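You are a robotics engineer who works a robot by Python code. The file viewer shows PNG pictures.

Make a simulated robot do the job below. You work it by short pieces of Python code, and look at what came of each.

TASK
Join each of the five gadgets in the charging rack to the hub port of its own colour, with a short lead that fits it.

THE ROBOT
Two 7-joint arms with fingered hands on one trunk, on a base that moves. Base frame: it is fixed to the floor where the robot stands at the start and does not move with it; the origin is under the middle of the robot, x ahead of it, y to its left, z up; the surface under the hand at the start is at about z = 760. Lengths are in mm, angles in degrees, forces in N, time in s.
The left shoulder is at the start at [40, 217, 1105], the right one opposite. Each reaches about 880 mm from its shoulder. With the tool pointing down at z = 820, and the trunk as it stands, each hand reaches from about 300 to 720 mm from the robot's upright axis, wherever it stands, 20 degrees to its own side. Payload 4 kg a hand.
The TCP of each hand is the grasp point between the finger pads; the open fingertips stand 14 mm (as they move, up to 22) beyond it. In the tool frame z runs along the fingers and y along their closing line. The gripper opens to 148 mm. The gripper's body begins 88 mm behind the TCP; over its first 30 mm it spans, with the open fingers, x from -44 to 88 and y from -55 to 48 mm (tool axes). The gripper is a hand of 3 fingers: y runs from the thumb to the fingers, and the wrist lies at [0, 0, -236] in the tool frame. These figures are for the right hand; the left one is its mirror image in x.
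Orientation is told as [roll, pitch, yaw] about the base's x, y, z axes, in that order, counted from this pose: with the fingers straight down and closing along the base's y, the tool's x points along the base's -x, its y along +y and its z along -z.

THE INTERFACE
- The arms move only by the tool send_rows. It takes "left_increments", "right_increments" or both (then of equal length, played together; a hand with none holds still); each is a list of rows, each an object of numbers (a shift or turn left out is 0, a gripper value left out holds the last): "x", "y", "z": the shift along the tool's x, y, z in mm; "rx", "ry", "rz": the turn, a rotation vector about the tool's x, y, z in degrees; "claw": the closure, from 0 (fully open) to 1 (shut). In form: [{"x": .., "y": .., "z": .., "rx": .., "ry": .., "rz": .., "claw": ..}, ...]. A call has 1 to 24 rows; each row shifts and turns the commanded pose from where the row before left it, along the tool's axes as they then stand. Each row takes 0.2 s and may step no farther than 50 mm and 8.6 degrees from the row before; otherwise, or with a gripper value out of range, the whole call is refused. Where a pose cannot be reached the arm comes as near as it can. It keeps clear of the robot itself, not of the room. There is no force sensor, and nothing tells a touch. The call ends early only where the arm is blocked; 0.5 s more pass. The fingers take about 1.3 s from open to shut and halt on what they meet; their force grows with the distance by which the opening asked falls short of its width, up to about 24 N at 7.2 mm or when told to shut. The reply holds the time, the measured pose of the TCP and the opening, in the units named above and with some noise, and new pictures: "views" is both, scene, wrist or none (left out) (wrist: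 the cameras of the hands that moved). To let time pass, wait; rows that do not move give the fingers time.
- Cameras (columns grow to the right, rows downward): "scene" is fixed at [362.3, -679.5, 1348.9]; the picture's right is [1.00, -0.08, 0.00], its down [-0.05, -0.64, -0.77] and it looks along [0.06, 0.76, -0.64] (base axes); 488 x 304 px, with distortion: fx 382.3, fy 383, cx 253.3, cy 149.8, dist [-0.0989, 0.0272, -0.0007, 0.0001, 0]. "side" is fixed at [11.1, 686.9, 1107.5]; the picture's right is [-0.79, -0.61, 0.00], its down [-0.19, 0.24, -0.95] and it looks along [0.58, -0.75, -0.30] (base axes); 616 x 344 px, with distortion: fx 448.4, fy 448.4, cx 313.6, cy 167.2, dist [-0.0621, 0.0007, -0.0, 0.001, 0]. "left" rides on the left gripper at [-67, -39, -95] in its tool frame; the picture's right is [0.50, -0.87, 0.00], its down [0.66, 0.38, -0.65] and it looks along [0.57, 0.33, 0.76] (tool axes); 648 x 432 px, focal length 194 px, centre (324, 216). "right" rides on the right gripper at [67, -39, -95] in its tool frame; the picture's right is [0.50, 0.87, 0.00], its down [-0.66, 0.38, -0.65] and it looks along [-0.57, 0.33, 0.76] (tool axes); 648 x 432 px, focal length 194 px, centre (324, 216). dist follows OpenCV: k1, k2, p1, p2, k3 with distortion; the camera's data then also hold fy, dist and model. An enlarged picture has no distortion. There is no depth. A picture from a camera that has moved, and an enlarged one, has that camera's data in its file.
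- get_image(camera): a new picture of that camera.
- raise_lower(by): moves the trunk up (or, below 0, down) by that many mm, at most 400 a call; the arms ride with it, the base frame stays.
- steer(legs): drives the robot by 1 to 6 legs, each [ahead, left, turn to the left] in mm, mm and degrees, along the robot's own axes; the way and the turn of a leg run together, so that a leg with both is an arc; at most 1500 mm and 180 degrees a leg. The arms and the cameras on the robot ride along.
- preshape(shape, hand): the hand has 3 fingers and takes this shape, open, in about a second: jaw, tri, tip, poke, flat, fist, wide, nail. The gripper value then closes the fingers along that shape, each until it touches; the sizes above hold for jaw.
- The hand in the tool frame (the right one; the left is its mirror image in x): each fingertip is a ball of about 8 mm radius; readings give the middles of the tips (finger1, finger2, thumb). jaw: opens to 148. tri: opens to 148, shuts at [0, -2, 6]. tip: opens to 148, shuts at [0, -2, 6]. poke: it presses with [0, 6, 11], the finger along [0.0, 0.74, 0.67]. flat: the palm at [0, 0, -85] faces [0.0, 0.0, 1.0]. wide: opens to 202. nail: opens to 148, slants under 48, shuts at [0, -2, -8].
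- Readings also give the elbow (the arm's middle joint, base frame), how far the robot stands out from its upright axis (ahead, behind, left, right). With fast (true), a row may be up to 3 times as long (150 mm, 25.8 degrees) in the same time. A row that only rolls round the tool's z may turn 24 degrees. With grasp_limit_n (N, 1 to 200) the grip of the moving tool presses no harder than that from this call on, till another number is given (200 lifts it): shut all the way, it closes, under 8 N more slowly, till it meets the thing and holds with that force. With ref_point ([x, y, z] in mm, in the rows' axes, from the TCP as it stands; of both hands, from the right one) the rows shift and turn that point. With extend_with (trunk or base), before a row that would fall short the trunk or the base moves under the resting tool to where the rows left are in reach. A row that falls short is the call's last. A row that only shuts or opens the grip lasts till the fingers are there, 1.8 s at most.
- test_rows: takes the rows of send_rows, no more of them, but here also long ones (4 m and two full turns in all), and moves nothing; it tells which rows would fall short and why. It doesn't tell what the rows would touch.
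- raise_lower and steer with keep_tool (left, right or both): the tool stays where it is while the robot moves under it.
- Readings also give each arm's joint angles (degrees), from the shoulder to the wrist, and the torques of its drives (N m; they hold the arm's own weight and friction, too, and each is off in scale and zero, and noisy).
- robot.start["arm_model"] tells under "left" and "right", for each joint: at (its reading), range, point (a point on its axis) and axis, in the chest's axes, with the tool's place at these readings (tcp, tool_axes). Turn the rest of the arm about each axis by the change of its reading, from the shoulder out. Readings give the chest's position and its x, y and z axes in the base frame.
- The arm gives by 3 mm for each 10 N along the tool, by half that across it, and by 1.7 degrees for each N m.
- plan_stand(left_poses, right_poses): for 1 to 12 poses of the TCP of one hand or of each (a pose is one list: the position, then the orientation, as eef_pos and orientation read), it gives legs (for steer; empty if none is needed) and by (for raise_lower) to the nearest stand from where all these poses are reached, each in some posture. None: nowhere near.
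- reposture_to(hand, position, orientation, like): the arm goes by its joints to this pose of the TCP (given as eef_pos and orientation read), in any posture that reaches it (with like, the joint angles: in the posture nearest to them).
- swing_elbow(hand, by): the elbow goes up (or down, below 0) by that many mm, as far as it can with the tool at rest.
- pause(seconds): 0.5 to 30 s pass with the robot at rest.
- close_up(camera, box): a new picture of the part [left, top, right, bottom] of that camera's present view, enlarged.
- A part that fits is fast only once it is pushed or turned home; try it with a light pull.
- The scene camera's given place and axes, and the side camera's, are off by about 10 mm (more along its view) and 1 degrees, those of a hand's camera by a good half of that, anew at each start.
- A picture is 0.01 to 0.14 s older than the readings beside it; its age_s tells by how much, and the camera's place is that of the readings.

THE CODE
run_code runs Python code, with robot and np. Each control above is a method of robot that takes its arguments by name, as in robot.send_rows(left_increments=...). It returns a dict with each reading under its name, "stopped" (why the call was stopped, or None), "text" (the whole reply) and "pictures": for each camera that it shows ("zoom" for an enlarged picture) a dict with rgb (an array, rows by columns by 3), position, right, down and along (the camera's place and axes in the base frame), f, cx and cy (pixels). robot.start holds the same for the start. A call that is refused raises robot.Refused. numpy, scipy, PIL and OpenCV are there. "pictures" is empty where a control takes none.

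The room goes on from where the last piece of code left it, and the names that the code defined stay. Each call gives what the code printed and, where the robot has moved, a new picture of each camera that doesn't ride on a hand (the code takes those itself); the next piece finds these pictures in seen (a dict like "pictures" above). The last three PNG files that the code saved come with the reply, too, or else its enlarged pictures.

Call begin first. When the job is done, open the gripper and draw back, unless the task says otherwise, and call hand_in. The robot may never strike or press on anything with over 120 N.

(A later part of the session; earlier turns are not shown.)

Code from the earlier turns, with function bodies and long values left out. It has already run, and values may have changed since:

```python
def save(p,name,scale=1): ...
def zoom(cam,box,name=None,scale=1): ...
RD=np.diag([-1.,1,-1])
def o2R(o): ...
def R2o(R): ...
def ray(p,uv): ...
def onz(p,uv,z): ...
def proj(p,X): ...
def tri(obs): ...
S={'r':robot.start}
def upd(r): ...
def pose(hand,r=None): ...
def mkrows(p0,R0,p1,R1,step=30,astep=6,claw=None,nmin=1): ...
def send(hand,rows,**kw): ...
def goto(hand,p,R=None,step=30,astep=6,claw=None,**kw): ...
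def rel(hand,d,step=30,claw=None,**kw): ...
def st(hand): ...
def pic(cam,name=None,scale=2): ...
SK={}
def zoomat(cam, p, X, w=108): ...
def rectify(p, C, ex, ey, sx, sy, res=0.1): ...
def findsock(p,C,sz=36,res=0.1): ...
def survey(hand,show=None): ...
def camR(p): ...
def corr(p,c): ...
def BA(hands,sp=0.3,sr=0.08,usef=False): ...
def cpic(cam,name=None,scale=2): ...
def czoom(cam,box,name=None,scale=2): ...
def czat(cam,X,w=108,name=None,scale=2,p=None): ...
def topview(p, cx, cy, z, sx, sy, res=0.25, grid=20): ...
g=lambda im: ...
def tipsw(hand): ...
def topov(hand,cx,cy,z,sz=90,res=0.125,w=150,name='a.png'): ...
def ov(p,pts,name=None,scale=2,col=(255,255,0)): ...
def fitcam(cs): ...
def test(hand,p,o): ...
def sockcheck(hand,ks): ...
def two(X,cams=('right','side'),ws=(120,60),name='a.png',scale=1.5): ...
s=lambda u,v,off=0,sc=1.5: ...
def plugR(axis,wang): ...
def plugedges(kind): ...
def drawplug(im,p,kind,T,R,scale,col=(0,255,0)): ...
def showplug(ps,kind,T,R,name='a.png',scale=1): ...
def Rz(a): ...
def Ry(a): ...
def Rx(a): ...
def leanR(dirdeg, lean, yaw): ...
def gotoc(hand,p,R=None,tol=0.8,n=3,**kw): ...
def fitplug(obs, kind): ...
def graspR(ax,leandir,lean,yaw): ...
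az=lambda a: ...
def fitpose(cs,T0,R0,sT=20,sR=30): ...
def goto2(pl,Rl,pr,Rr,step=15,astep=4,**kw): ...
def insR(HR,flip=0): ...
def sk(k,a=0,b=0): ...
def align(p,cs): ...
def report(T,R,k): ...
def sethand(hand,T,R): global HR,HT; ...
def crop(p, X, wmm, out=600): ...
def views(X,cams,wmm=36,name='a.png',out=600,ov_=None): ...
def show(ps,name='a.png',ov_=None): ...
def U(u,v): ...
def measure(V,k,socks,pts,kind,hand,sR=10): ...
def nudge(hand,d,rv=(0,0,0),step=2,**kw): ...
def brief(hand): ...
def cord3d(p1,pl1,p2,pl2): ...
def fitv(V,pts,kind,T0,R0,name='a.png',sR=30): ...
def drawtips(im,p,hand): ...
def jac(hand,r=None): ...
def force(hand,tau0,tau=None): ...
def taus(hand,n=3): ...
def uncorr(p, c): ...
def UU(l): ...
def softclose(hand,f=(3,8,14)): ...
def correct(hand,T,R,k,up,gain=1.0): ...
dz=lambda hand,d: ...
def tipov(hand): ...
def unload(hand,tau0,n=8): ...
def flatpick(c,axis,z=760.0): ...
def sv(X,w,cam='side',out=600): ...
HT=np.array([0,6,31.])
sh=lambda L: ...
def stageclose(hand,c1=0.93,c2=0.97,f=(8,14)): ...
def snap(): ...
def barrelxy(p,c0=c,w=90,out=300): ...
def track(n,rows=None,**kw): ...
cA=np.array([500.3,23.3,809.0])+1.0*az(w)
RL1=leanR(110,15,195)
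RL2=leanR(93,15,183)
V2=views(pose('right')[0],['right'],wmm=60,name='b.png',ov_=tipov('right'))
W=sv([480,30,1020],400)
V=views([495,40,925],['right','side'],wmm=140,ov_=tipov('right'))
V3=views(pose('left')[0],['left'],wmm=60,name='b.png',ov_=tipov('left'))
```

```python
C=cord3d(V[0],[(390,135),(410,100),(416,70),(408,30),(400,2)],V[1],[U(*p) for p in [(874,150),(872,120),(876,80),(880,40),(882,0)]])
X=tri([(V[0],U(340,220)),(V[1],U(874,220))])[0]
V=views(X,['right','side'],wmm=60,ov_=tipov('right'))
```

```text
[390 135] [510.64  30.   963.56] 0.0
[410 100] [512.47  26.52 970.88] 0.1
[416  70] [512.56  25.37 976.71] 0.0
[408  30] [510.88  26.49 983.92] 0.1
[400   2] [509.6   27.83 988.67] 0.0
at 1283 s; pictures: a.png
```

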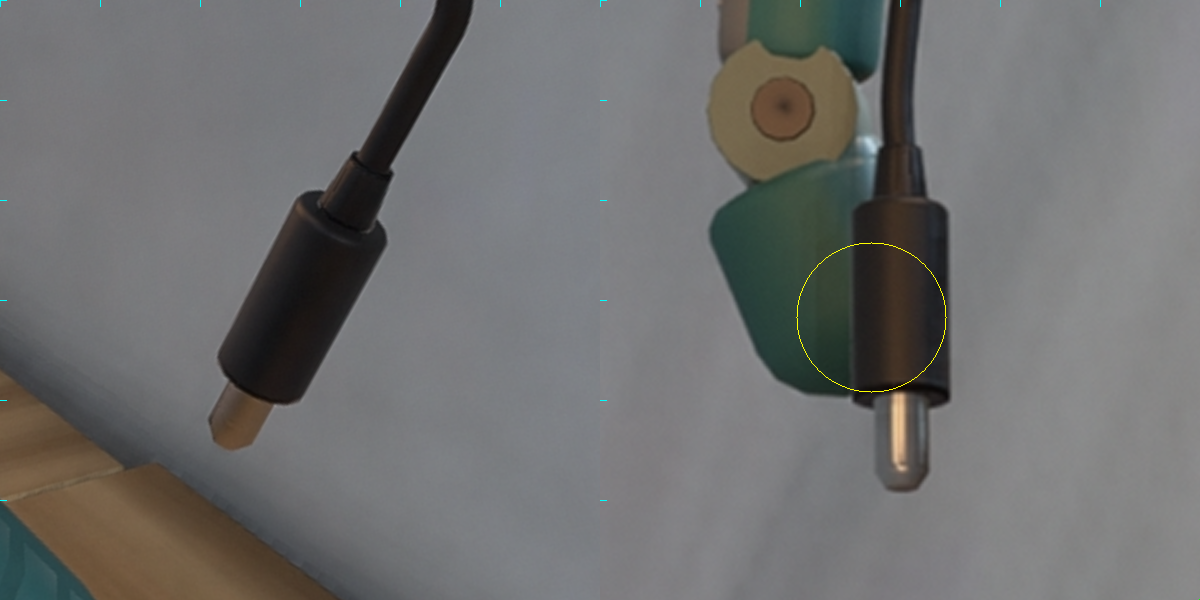

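```python
TB,RB=fitv(V,[(228,442,(0,0,0)),(902,483,(0,0,0)),(374,166,(0,0,-34.6)),(901,148,(0,0,-34.6)),(901,398,(0,0,-8.6))],'B',X-[0,0,19],plugR([-0.25,0.35,-1],90))
ax=RB[:,2]; lean=np.degrees(np.arccos(-ax[2])); ld=np.degrees(np.arctan2(-ax[1],-ax[0]))%360; print(lean,ld)
c=TB-19*ax
for L,D,Y in[(lean,ld,ld-270),(lean,290,20),(28,285,15)]:
    R=leanR(D,L,Y); print(L,D,Y,np.degrees(np.arccos(R[:,2]@ax)),'wrist',c-242*R[:,2],test('right',c-6*R[:,2],R)['text'][:300])
W=sv([500,40,1050],300); show([W],'b.png')
```

```text
res mm [ 0.08 -0.06  0.01 -0.12 -0.15  0.3  -0.13 -0.12  0.05 -0.01]
tip [499.07  44.62 926.35] axis [-0.28  0.35 -0.9 ] width az 84.8
26.47939514758629 308.0841636450465
26.47939514758629 308.0841636450465 38.08416364504649 0.0 wrist [ 570.86  -46.98 1159.97] every row is in reach
right fingertips at the last pose, as now bent (base frame): [[464.0, 30.0, 954.0], [521.0, 74.0, 954.0], [527.0, 8.0, 926.0]]
26.47939514758629 290 20 8.036451565206164 wrist [ 541.2   -63.44 1159.97] every row is in reach
right fingertips at the last pose, as now bent (base frame): [[464.0, 42.0, 954.0], [532.0, 67.0, 954.0], [517.0, 3.0, 926.0]]
28 285 15 10.615021752399713 wrist [ 533.7   -71.79 1157.03] every row is in reach
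right fingertips at the last pose, as now bent (base frame): [[465.0, 46.0, 954.0], [534.0, 64.0, 954.0], [514.0, 2.0, 925.0]]
at 1283 s; pictures: scene, side, a.png, b.png
```

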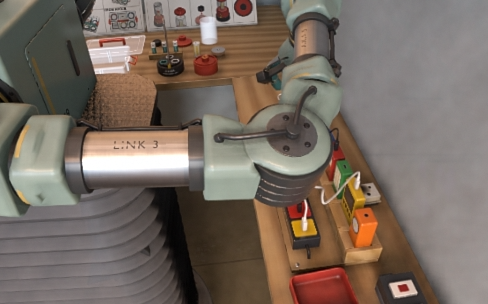

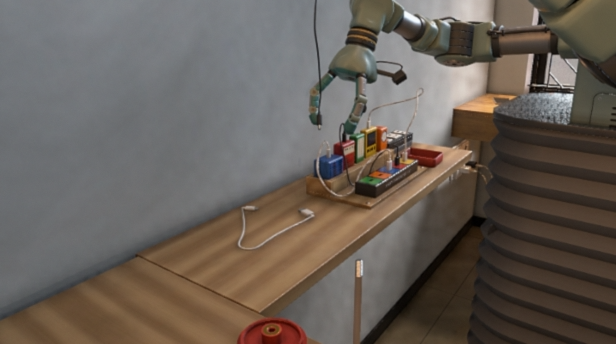

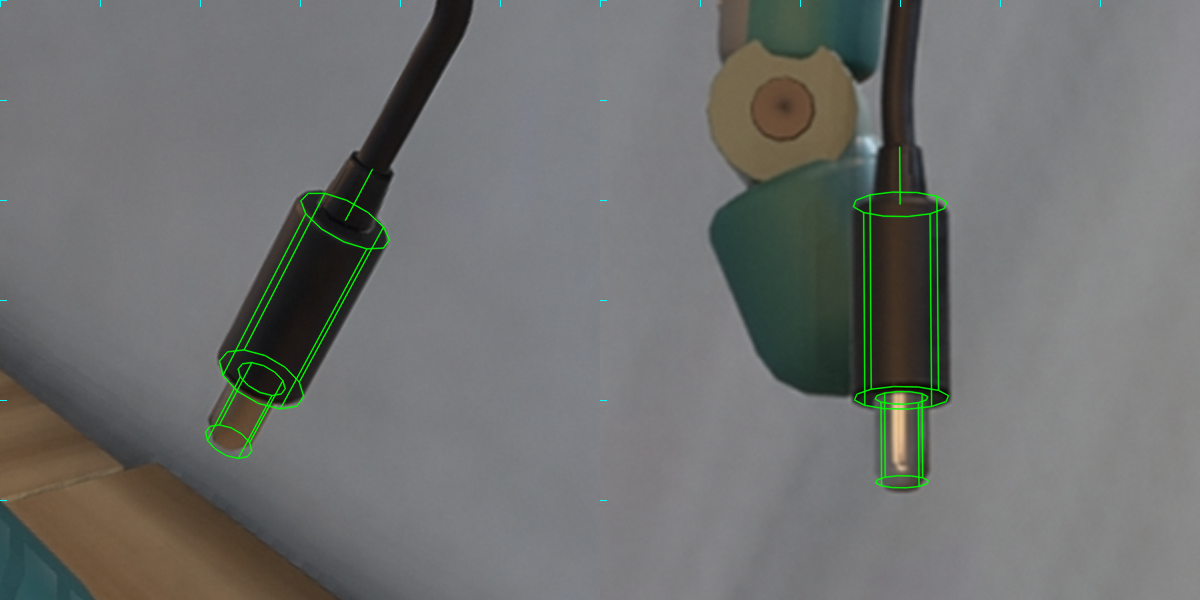

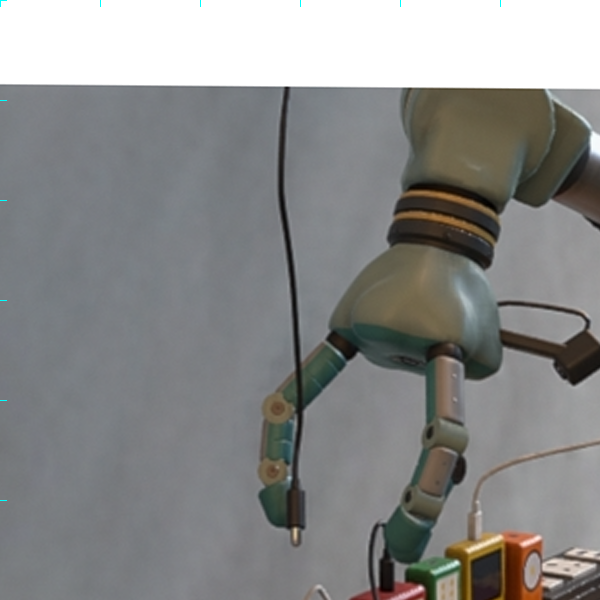

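```python
R=leanR(294,30,24); print(np.degrees(np.arccos(R[:,2]@ax)),c-242*R[:,2])
goto('right',c-6*R[:,2]+45*az(294),R,step=10,astep=4,claw=0.6)
goto('right',c-6*R[:,2]+15*az(294),R,step=6)
gotoc('right',c-6*R[:,2],R,step=4,tol=0.6); print(tipsw('right').mean(0),c,pose('left')[0])
send('right',[{'claw':0.68},{'claw':0.76}],grasp_limit_n=3); upd(robot.pause(seconds=1.0))
V=views(c,['right','side'],wmm=60,ov_=tipov('right'))
W=sv([500,40,1020],240); show([W],'b.png')
```

```text
7.51480066122 [ 553.51  -72.59 1152.93]
[503.94  37.48 943.24] [504.3   37.95 943.36] [ 485.4   91.1 1223.8]
at 1292 s; pictures: scene, side, a.png, b.png
```

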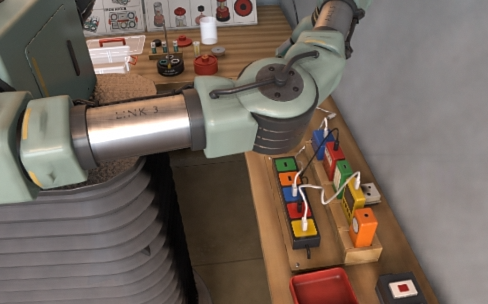

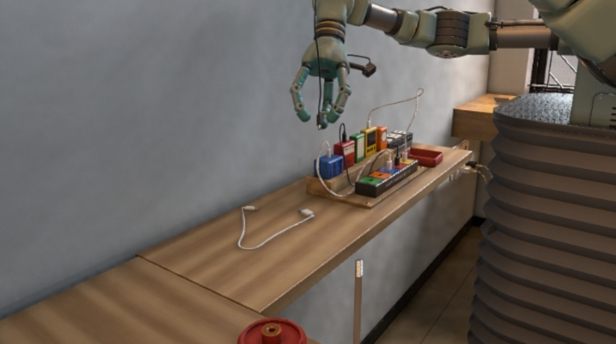

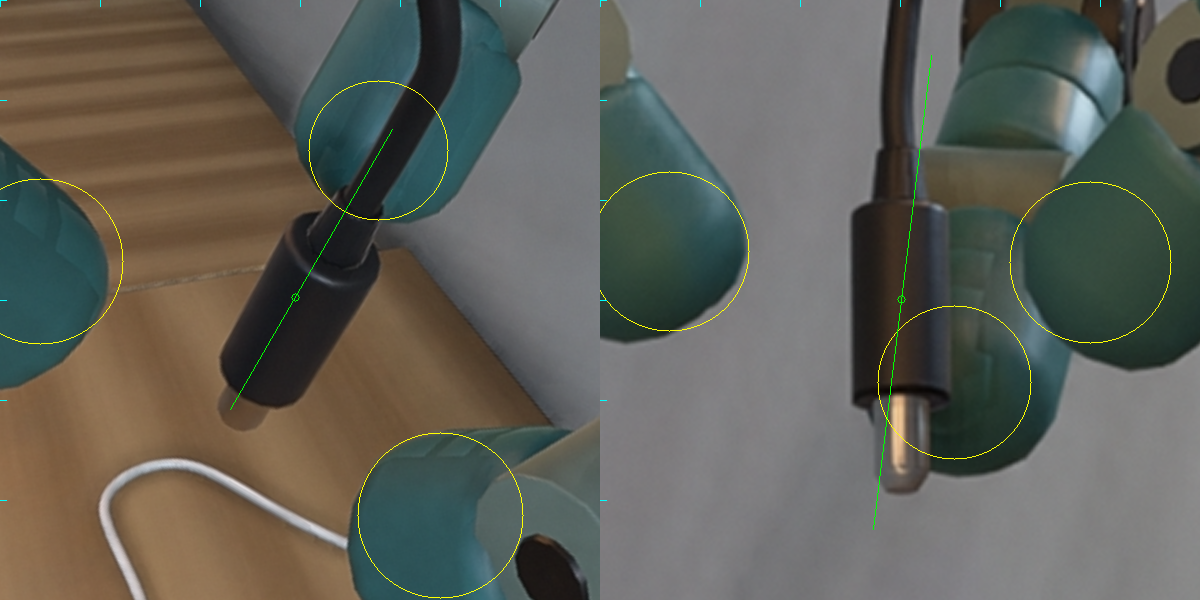

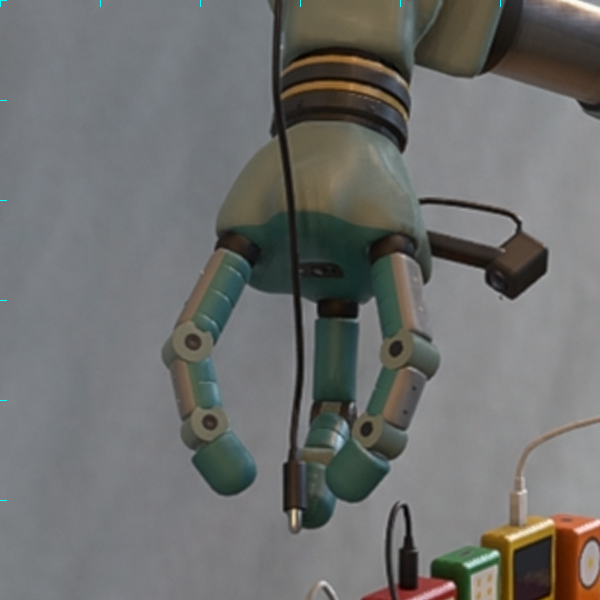

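```python
send('right',[{'claw':0.85}],grasp_limit_n=3)
send('right',[{'claw':0.94}],grasp_limit_n=3); print(S['r']['right_gripper_width'],S['r']['right_fingertips'])
V=views(c,['right','side'],wmm=50,ov_=tipov('right'),name='b.png')
send('right',[{'claw':0.97},{}],grasp_limit_n=6); print(S['r']['right_gripper_width'],S['r']['right_fingertips'])
V=views(c,['right','side'],wmm=50,ov_=tipov('right'))
```

```text
13.0 [[10.2, 5.7, 3.8], [-10.0, 6.3, 3.6], [0.3, -10.6, 4.8]]
12.3 [[9.5, 4.5, 4.9], [-8.7, 4.8, 3.2], [0.3, -10.6, 4.8]]
at 1295 s; pictures: scene, side, b.png, a.png
```

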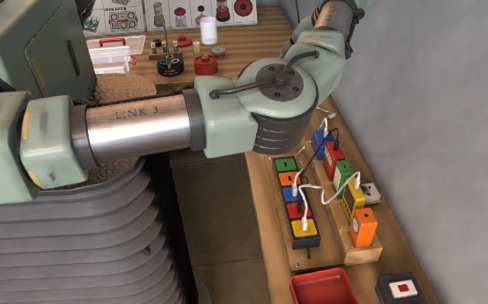

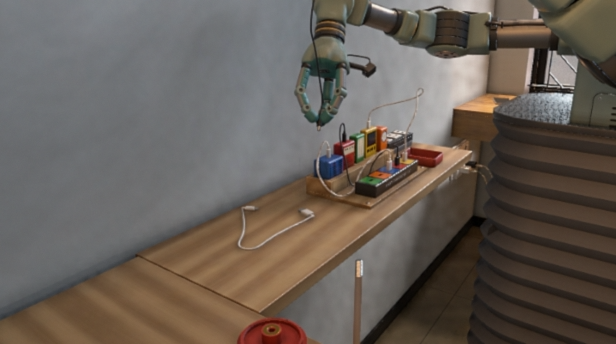

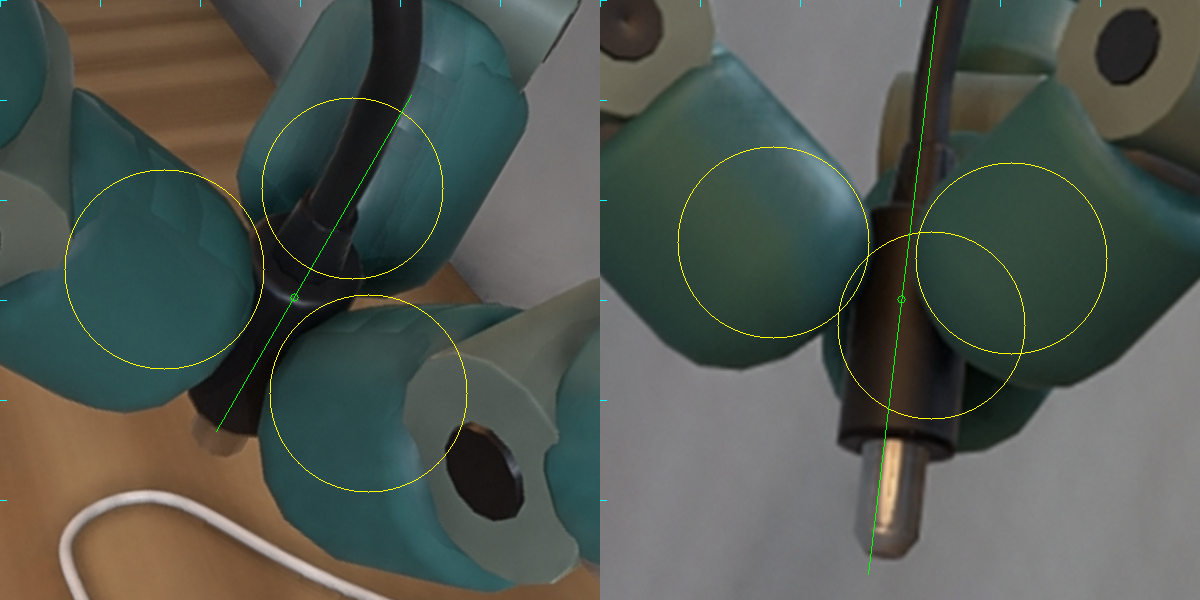

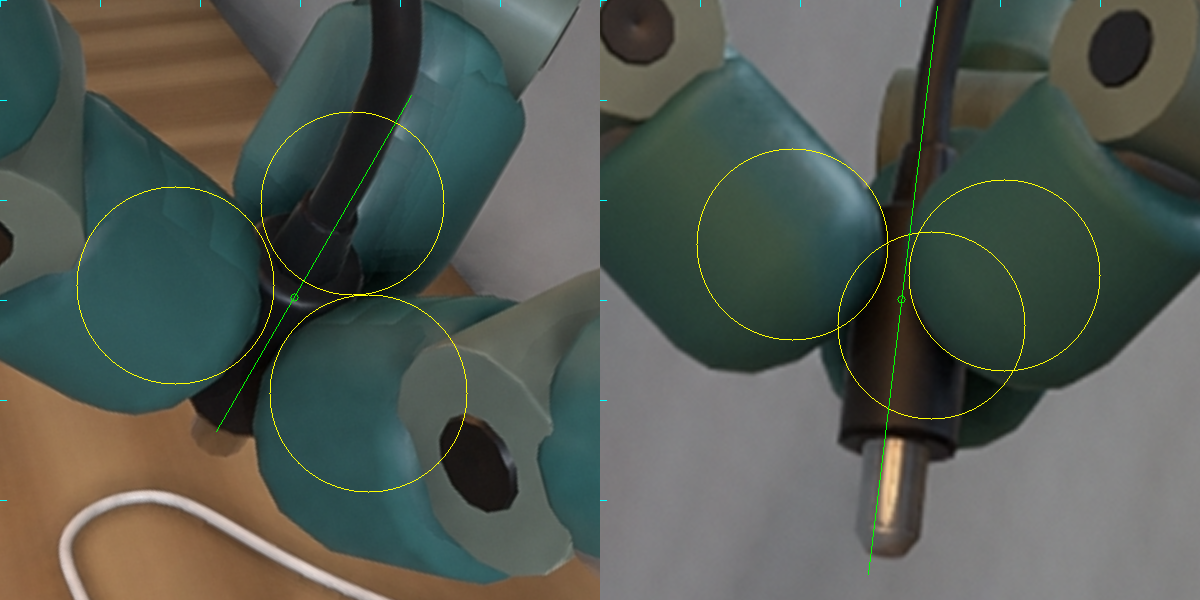

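```python
send('right',[{},{}],grasp_limit_n=12); print(S['r']['right_gripper_width'],S['r']['right_fingertips'])
V=views(c,['right','side'],wmm=50)
TB,RB=fitv(V,[(220,440,(0,0,0)),(885,548,(0,0,0)),(896,446,(0,0,-8.6)),(927,150,(0,0,-34.6)),(330,215,(0,0,-34.6))],'B',TB,RB,name='b.png')
sethand('right',TB,RB)
goto2([470,110,1150],RL2,[515,-30,1000],leanR(294,15,30),step=12,astep=3)
goto2([455,70,1070],RL2,[530,-130,1040],Rz(40)@RD,step=12,astep=3)
goto2([445,-70,1030],RL2,[558,-285,1010],Rz(45)@RD,step=15,astep=3)
print(pose('left')[0],pose('right')[0],S['r']['right_fingertips'],S['r']['left_fingertips'])
W=sv([510,-200,940],380); W2=sv([510,-200,920],380,cam='scene'); show([W,W2],'a.png')
```

```text
10.8 [[7.8, 4.8, 4.2], [-8.7, 4.8, 3.2], [0.5, -9.9, 5.1]]
res mm [ 0.26 -0.48  0.21  0.3   0.22  0.45  0.42  0.13  0.41 -0.54]
tip [499.07  46.56 924.18] axis [-0.19  0.42 -0.89] width az 83.5
in hand [ 1.03 -1.38 27.51] axis [-0.   -0.04  1.  ] width az 117.8
[ 446.7  -68.7 1031.6] [ 558.9 -285.9 1009.5] [[9.2, 5.6, 3.9], [-7.4, 4.6, 4.1], [-0.3, -10.5, 4.4]] [[-8.7, 5.5, 5.4], [9.6, 5.9, 4.9], [0.4, -7.3, 4.9]]
at 1303 s; pictures: scene, side, b.png, a.png
```

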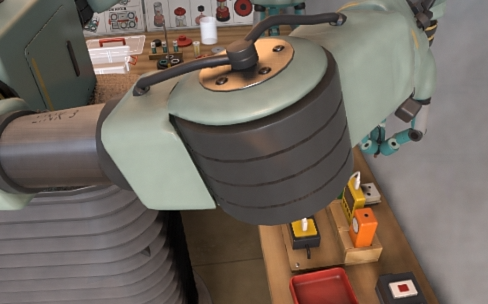

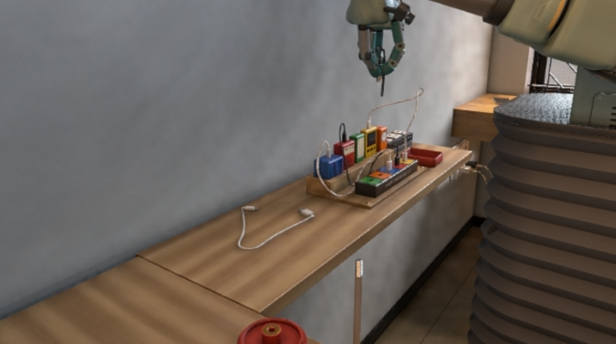

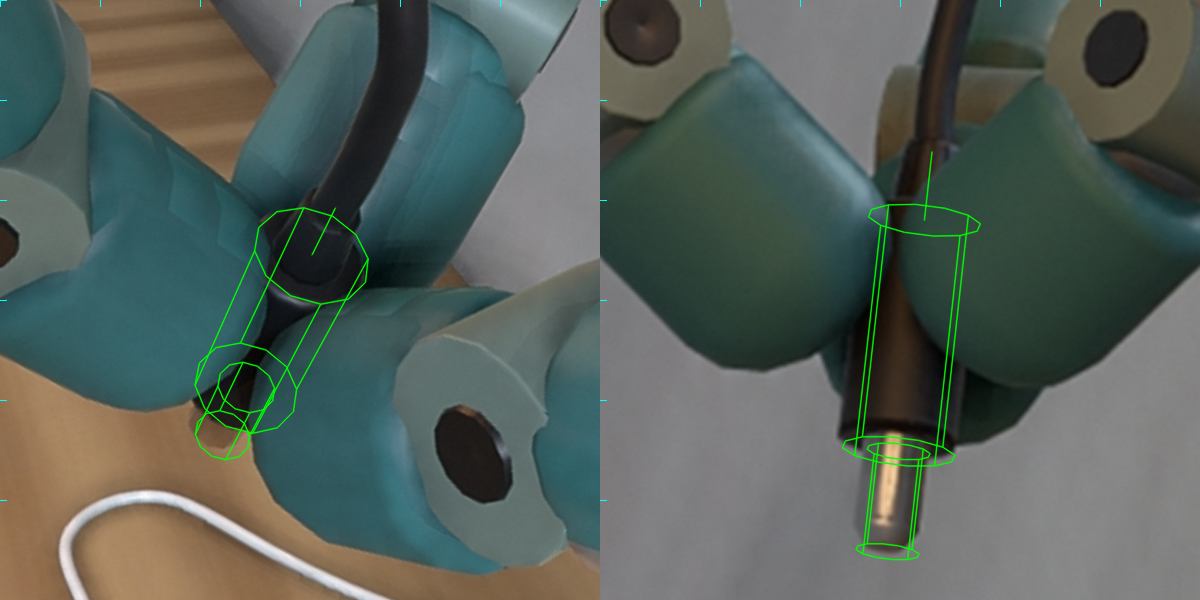

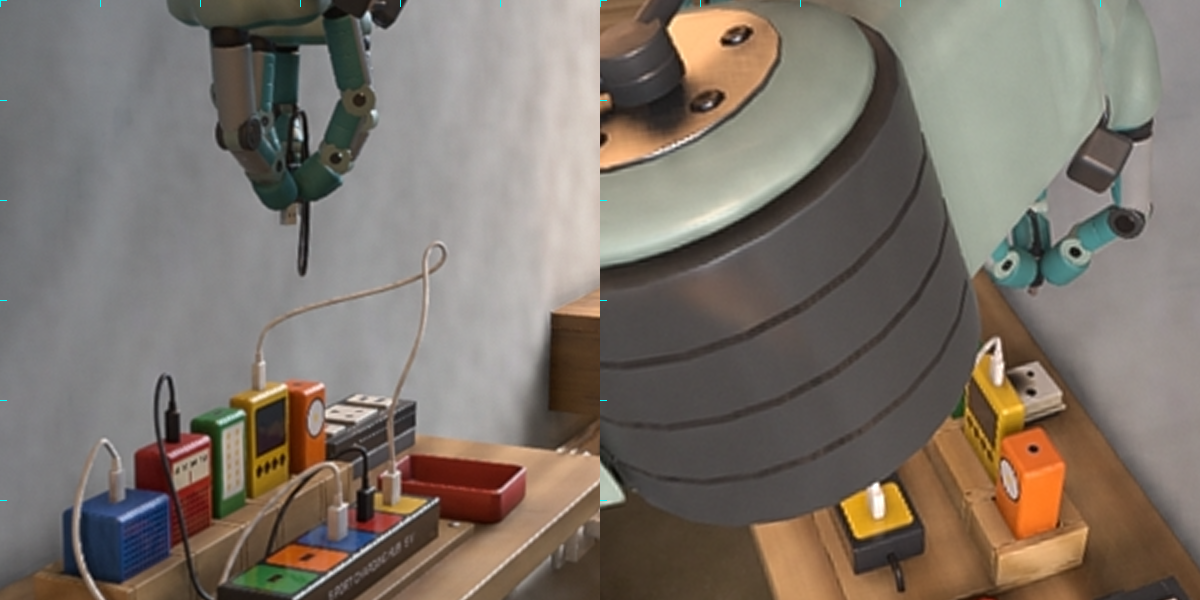

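```python
R=Rz(45)@RD
pR=SK['gO']+[0,0,12]-R@HT
goto2([430,-100,1005],RL2,pR+[0,0,40],R,step=12,astep=3)
goto2([425,-110,990],RL2,pR,R,step=8,astep=3)
gotoc('right',pR,R,step=3)
print(pose('left')[0],pose('right')[0],pR)
X=SK['gO']+[0,0,10]
V=views(X,['left','side','scene'],wmm=50)
W=sv([510,-200,920],300); W2=sv([510,-200,900],300,cam='scene'); show([W,W2],'b.png')
```

```text
[ 425.8 -108.6  989.5] [ 566.7 -290.3  900.5] [ 565.32 -292.44  900.27]
at 1309 s; pictures: scene, side, a.png, b.png
```

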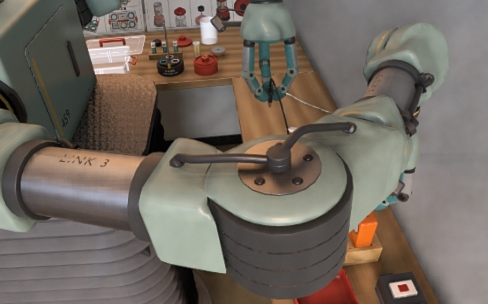

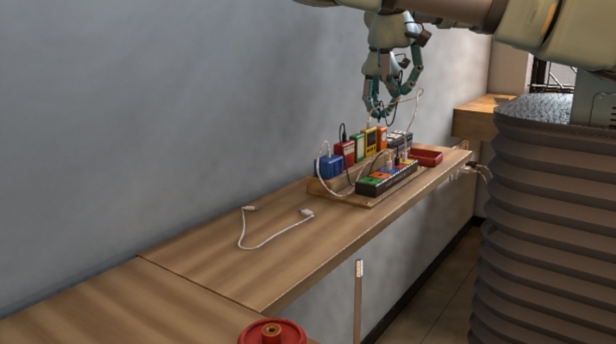

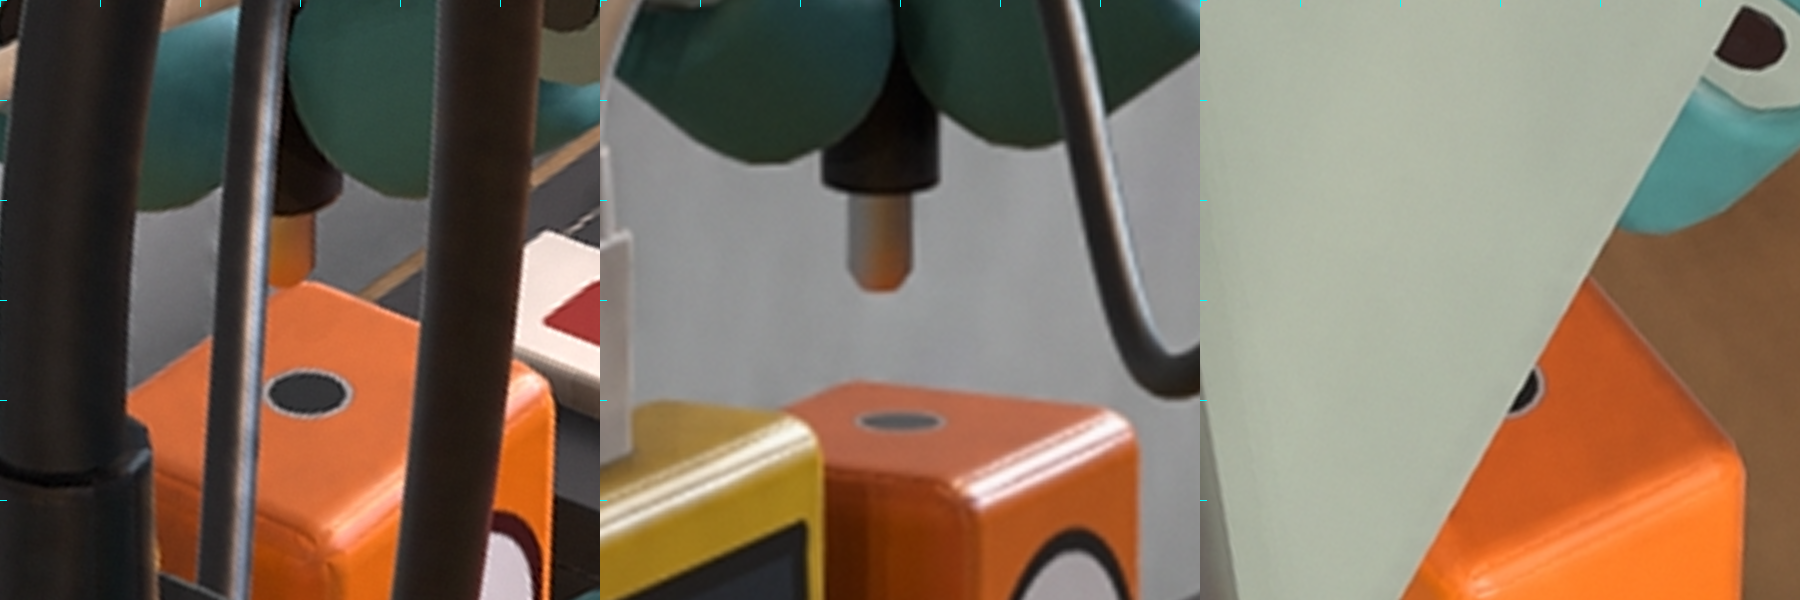

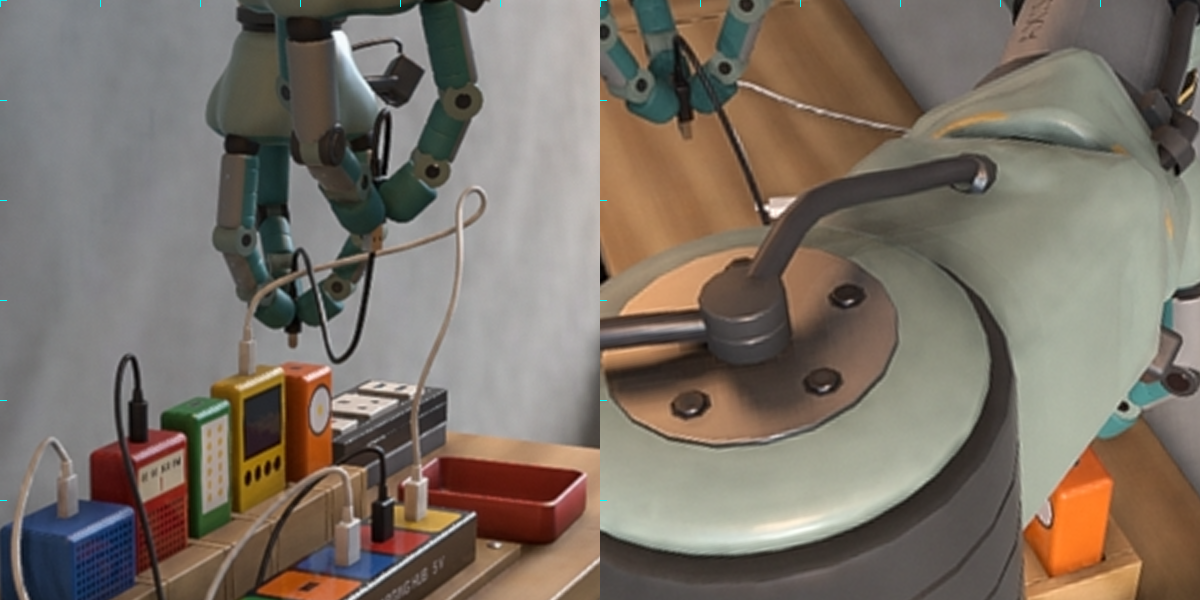

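```python
V=views(X,['left','side','right'],wmm=45)
print(S['r']['right_elbow'],S['r']['right_joint angles'])
```

```text
[379.7, -501.9, 1138.0] [95.8, 26.0, -93.5, 82.0, -120.6, 109.4, 65.4]
at 1309 s; pictures: a.png
```

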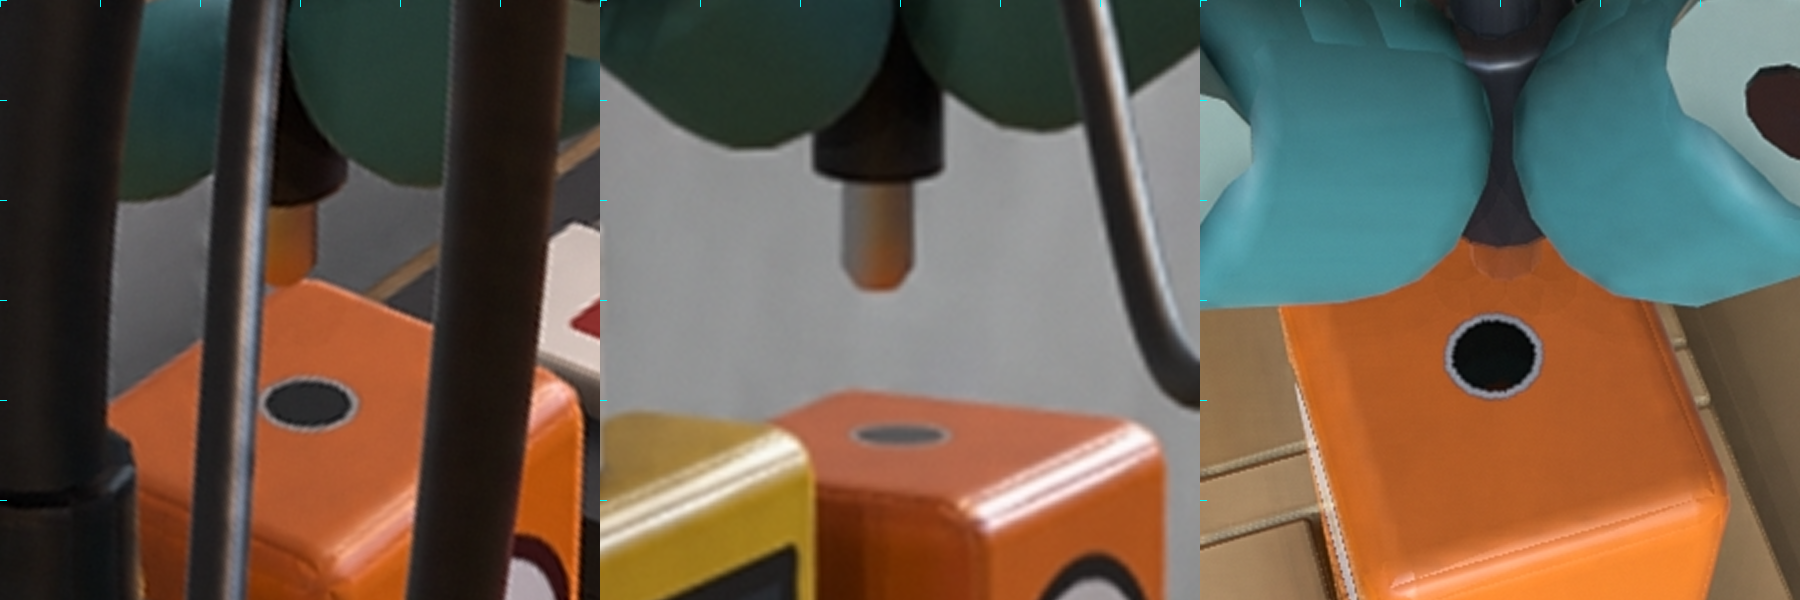

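```python
T,Rr=measure(V,'gO',[(309,403),(899,435),(1494,356)],[(287,281,(0,0,0)),(877,289,(0,0,0)),(1505,260,(0,0,0)),(878,172,(0,0,-8.6)),(1504,194,(0,0,-8.6)),(1498,8,(0,0,-28.6))],'B','right')
sethand('right',T,Rr)
def correctB(hand,T,R,k,up):
    a=R[:,2]; v=np.cross(a,[0,0,-1]); rv=v/max(np.linalg.norm(v),1e-9)*np.degrees(np.arcsin(np.linalg.norm(v)))
    d=SK[k]+[0,0,up]-T; print('move',d,'turn',rv); return nudge(hand,d,rv)
correctB('right',T,Rr,'gO',4); upd(robot.pause(seconds=0.5))
V=views(SK['gO']+[0,0,6],['left','side','right'],wmm=36,name='b.png')
```

```text
align [-0.68  0.69] res px [0. 0.]
align [ 0.08 -0.37] res px [-0.  0.]
align [0.48 0.62] res px [-0.  0.]
res mm [-0.14 -0.31 -0.03 -0.12 -0.19  0.1  -0.17  0.26 -0.18  0.09  0.03  0.03]
tip off: along(y) 1.47 across(x) 1.15 up 11.52 | axis lean y -1.3 x 0.2 | twist 14.7
in hand [ 1.59 -1.3  28.24] axis [ 0.01 -0.01  1.  ] width az 117.7
move [-1.07 -1.52 -7.52] turn [1.29 0.26 0.  ]
at 1310 s; pictures: scene, side, a.png, b.png
```

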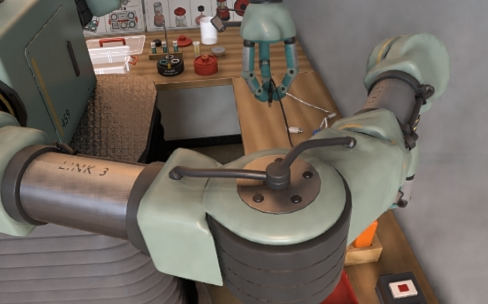

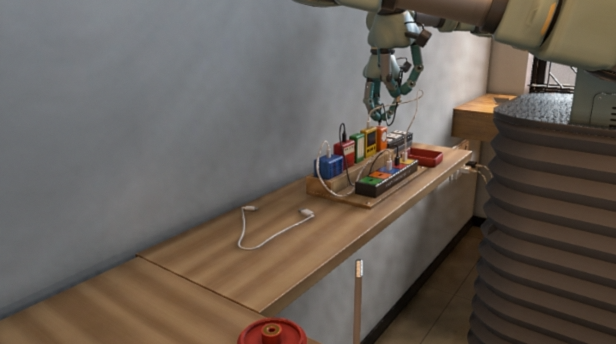

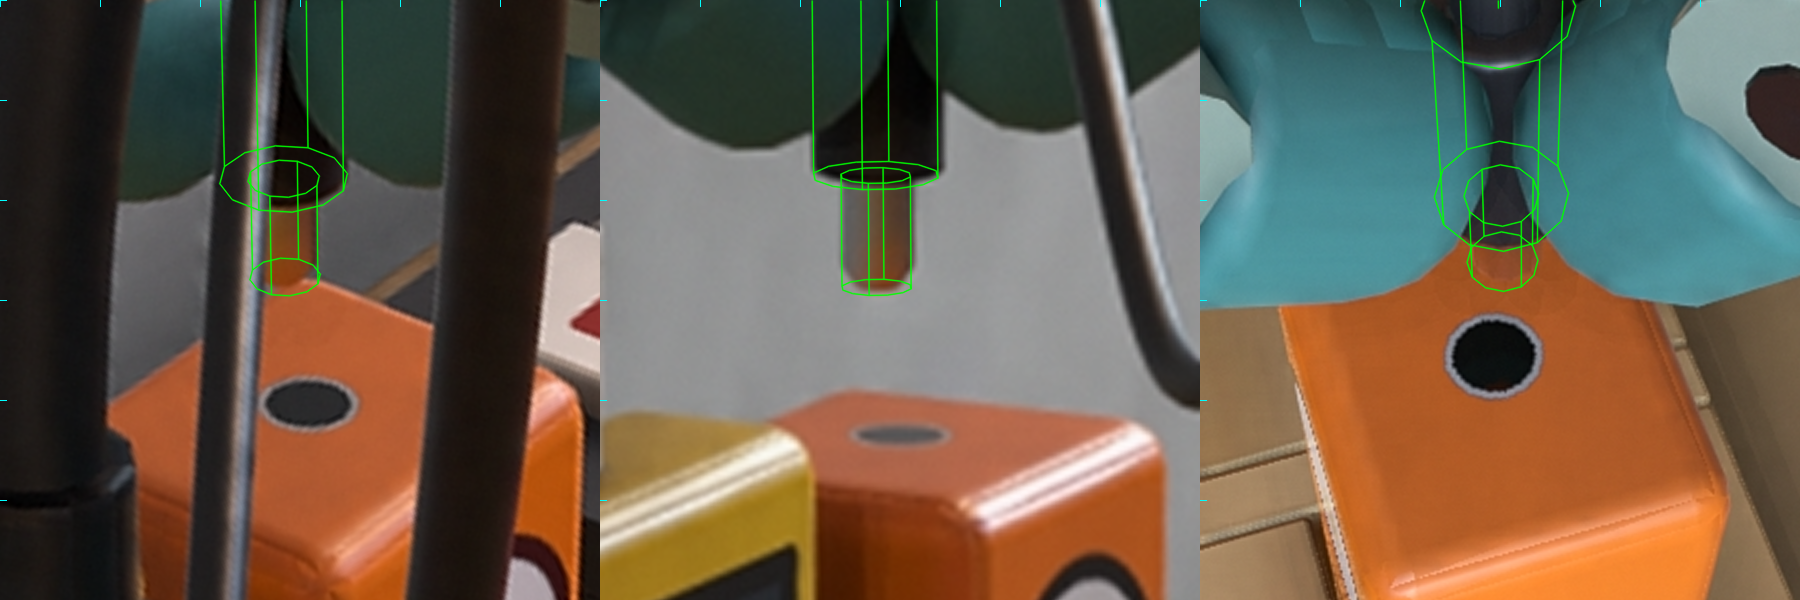

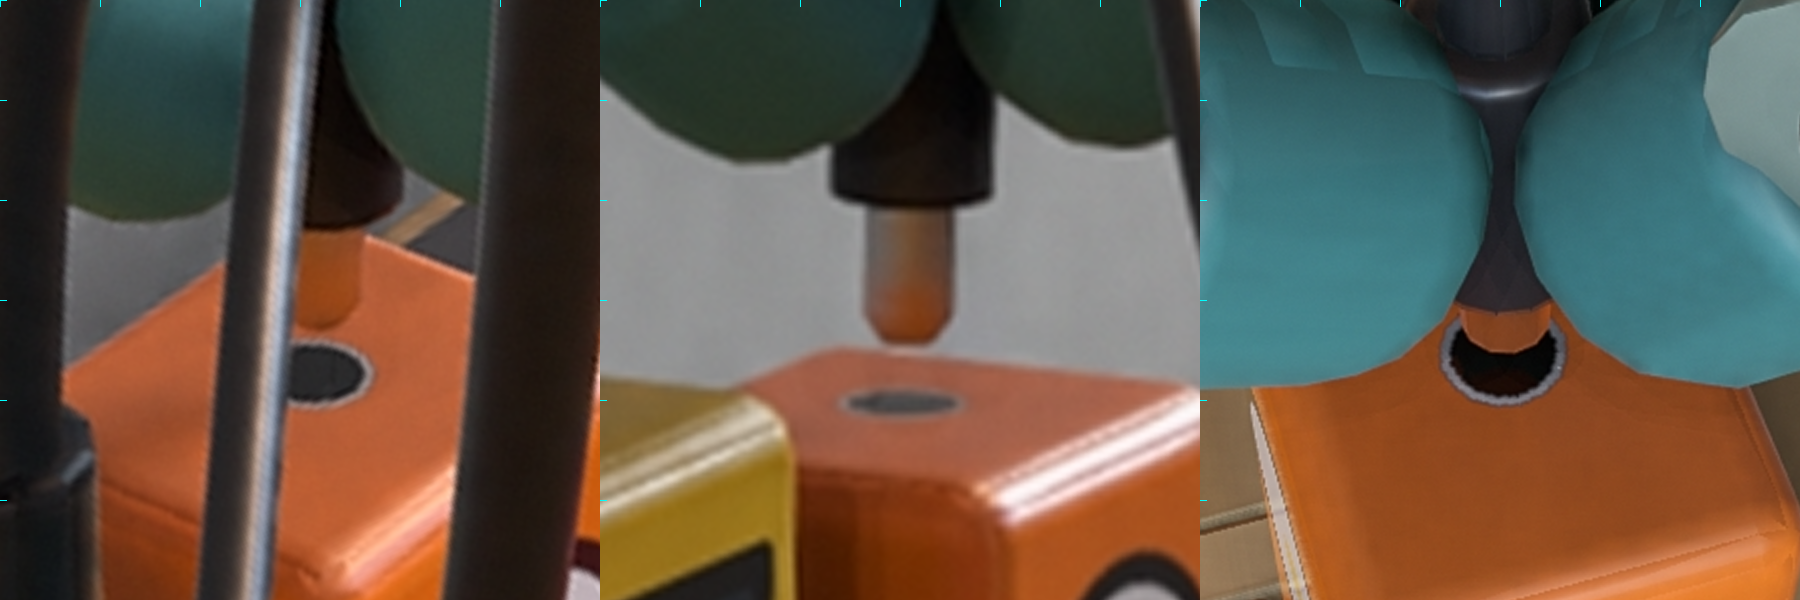

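```python
tau0=np.array(S['r']['right_joint torques']); z0=pose('right')[0][2]
for i,d in enumerate([[0.1,0.4,-2],[0,0,-2],[0,0,-1.5],[0,0,-1.5]]):
    send('right',[dz('right',d),{}]); F=force('right',tau0); print(pose('right')[0],F)
    if F[2]<-8: break
V=views(SK['gO']+[0,0,6],['left','side','right'],wmm=36)
```

```text
[ 567.4 -294.6  889.8] [ 0.85  0.17 -0.25]
[ 566.8 -293.8  889.8] [ 0.9  -0.07 -1.08]
[ 565.8 -292.7  887.8] [ 0.86 -0.02 -1.25]
[ 566.5 -292.   886.4] [ 1.05  0.83 -3.11]
at 1313 s; pictures: scene, side, a.png
```

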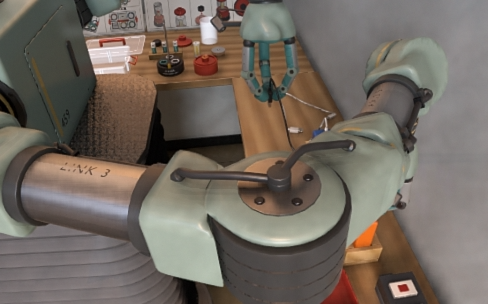

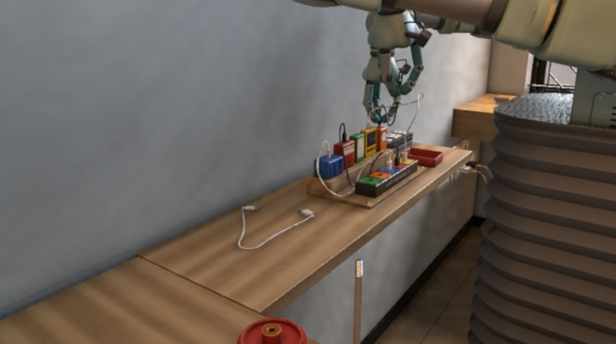

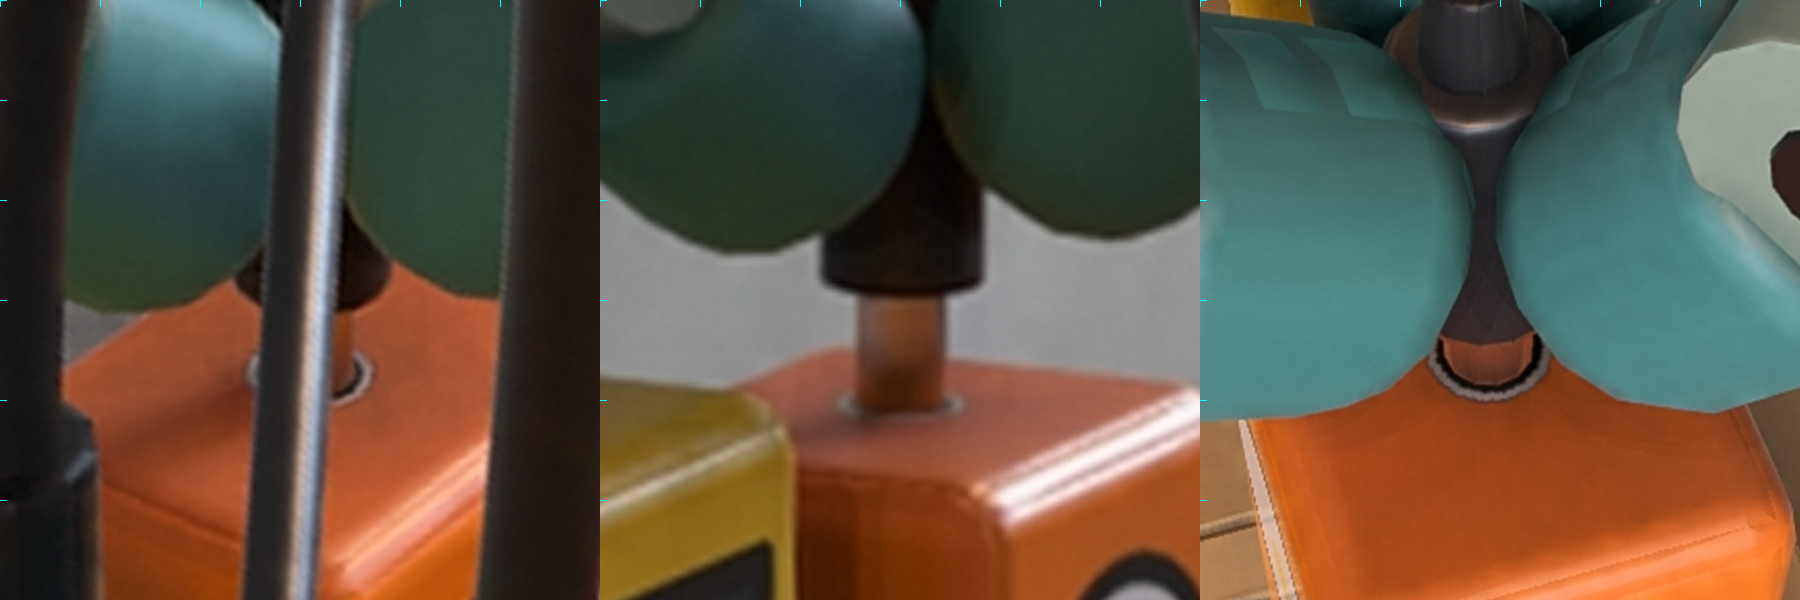

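```python
send('right',[dz('right',[0,0,-1.5]),{}],grasp_limit_n=20); print(pose('right')[0],force('right',tau0),S['r']['right_fingertips'])
for i in range(8):
    send('right',[dz('right',[0,0,-1.6]),{}]); F=force('right',tau0); print(pose('right')[0],F)
    if F[2]<-12: break
print(S['r']['right_fingertips'])
V=views(SK['gO']+[0,0,6],['left','side','right'],wmm=36)
```

```text
[ 565.3 -293.7  886.1] [ 0.09 -0.11 -2.36] [[7.0, 5.0, 3.8], [-8.6, 5.1, 4.2], [0.4, -9.1, 4.3]]
[ 566.  -293.   884.1] [ 0.87  0.18 -4.48]
[ 565.4 -293.   884.7] [ 1.52  0.26 -7.53]
[ 565.  -292.8  884.3] [ 0.56  0.82 -8.86]
[ 566.  -293.4  882.6] [ 0.88  0.98 -9.91]
[ 565.5 -292.3  878.7] [ 0.9   1.36 -9.25]
[ 565.7 -292.3  878.9] [ 1.32  1.71 -8.58]
[ 566.8 -292.3  876.9] [  1.47   0.76 -10.39]
[ 566.9 -292.5  876.6] [  1.     0.53 -12.77]
[[7.0, 5.0, 3.8], [-7.8, 5.4, 2.7], [0.4, -9.1, 4.3]]
at 1319 s; pictures: scene, side, a.png
```

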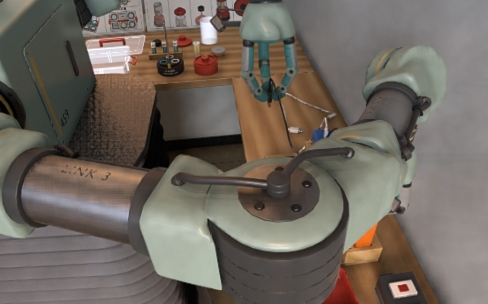

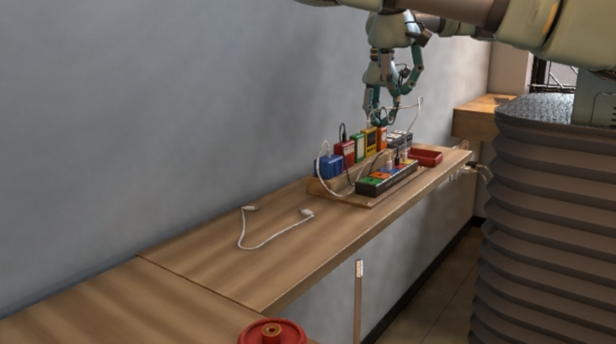

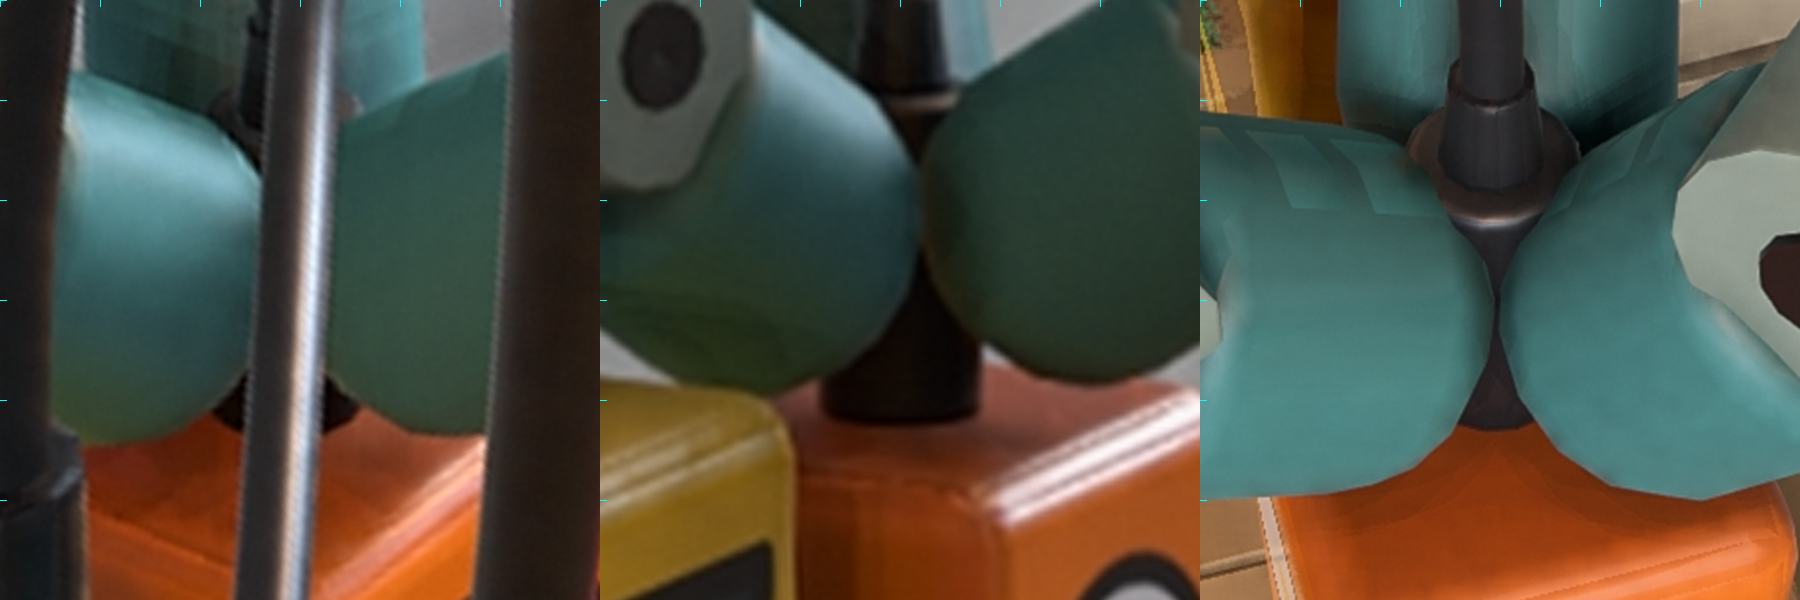

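```python
unload('right',tau0)
send('right',[{'claw':0.88},{'claw':0.78},{}])
W=sv([540,-280,910],170); W2=crop(cpic('right'),[555,-275,900],170,600); W3=views([535,-270,915],['left'],wmm=170,name='c.png')[0]
show([W,W2,W3],'a.png')
```

```text
unloaded [ 566.1 -293.1  878. ] [-0.16 -0.55 -0.54]
at 1322 s; pictures: scene, side, c.png, a.png
```

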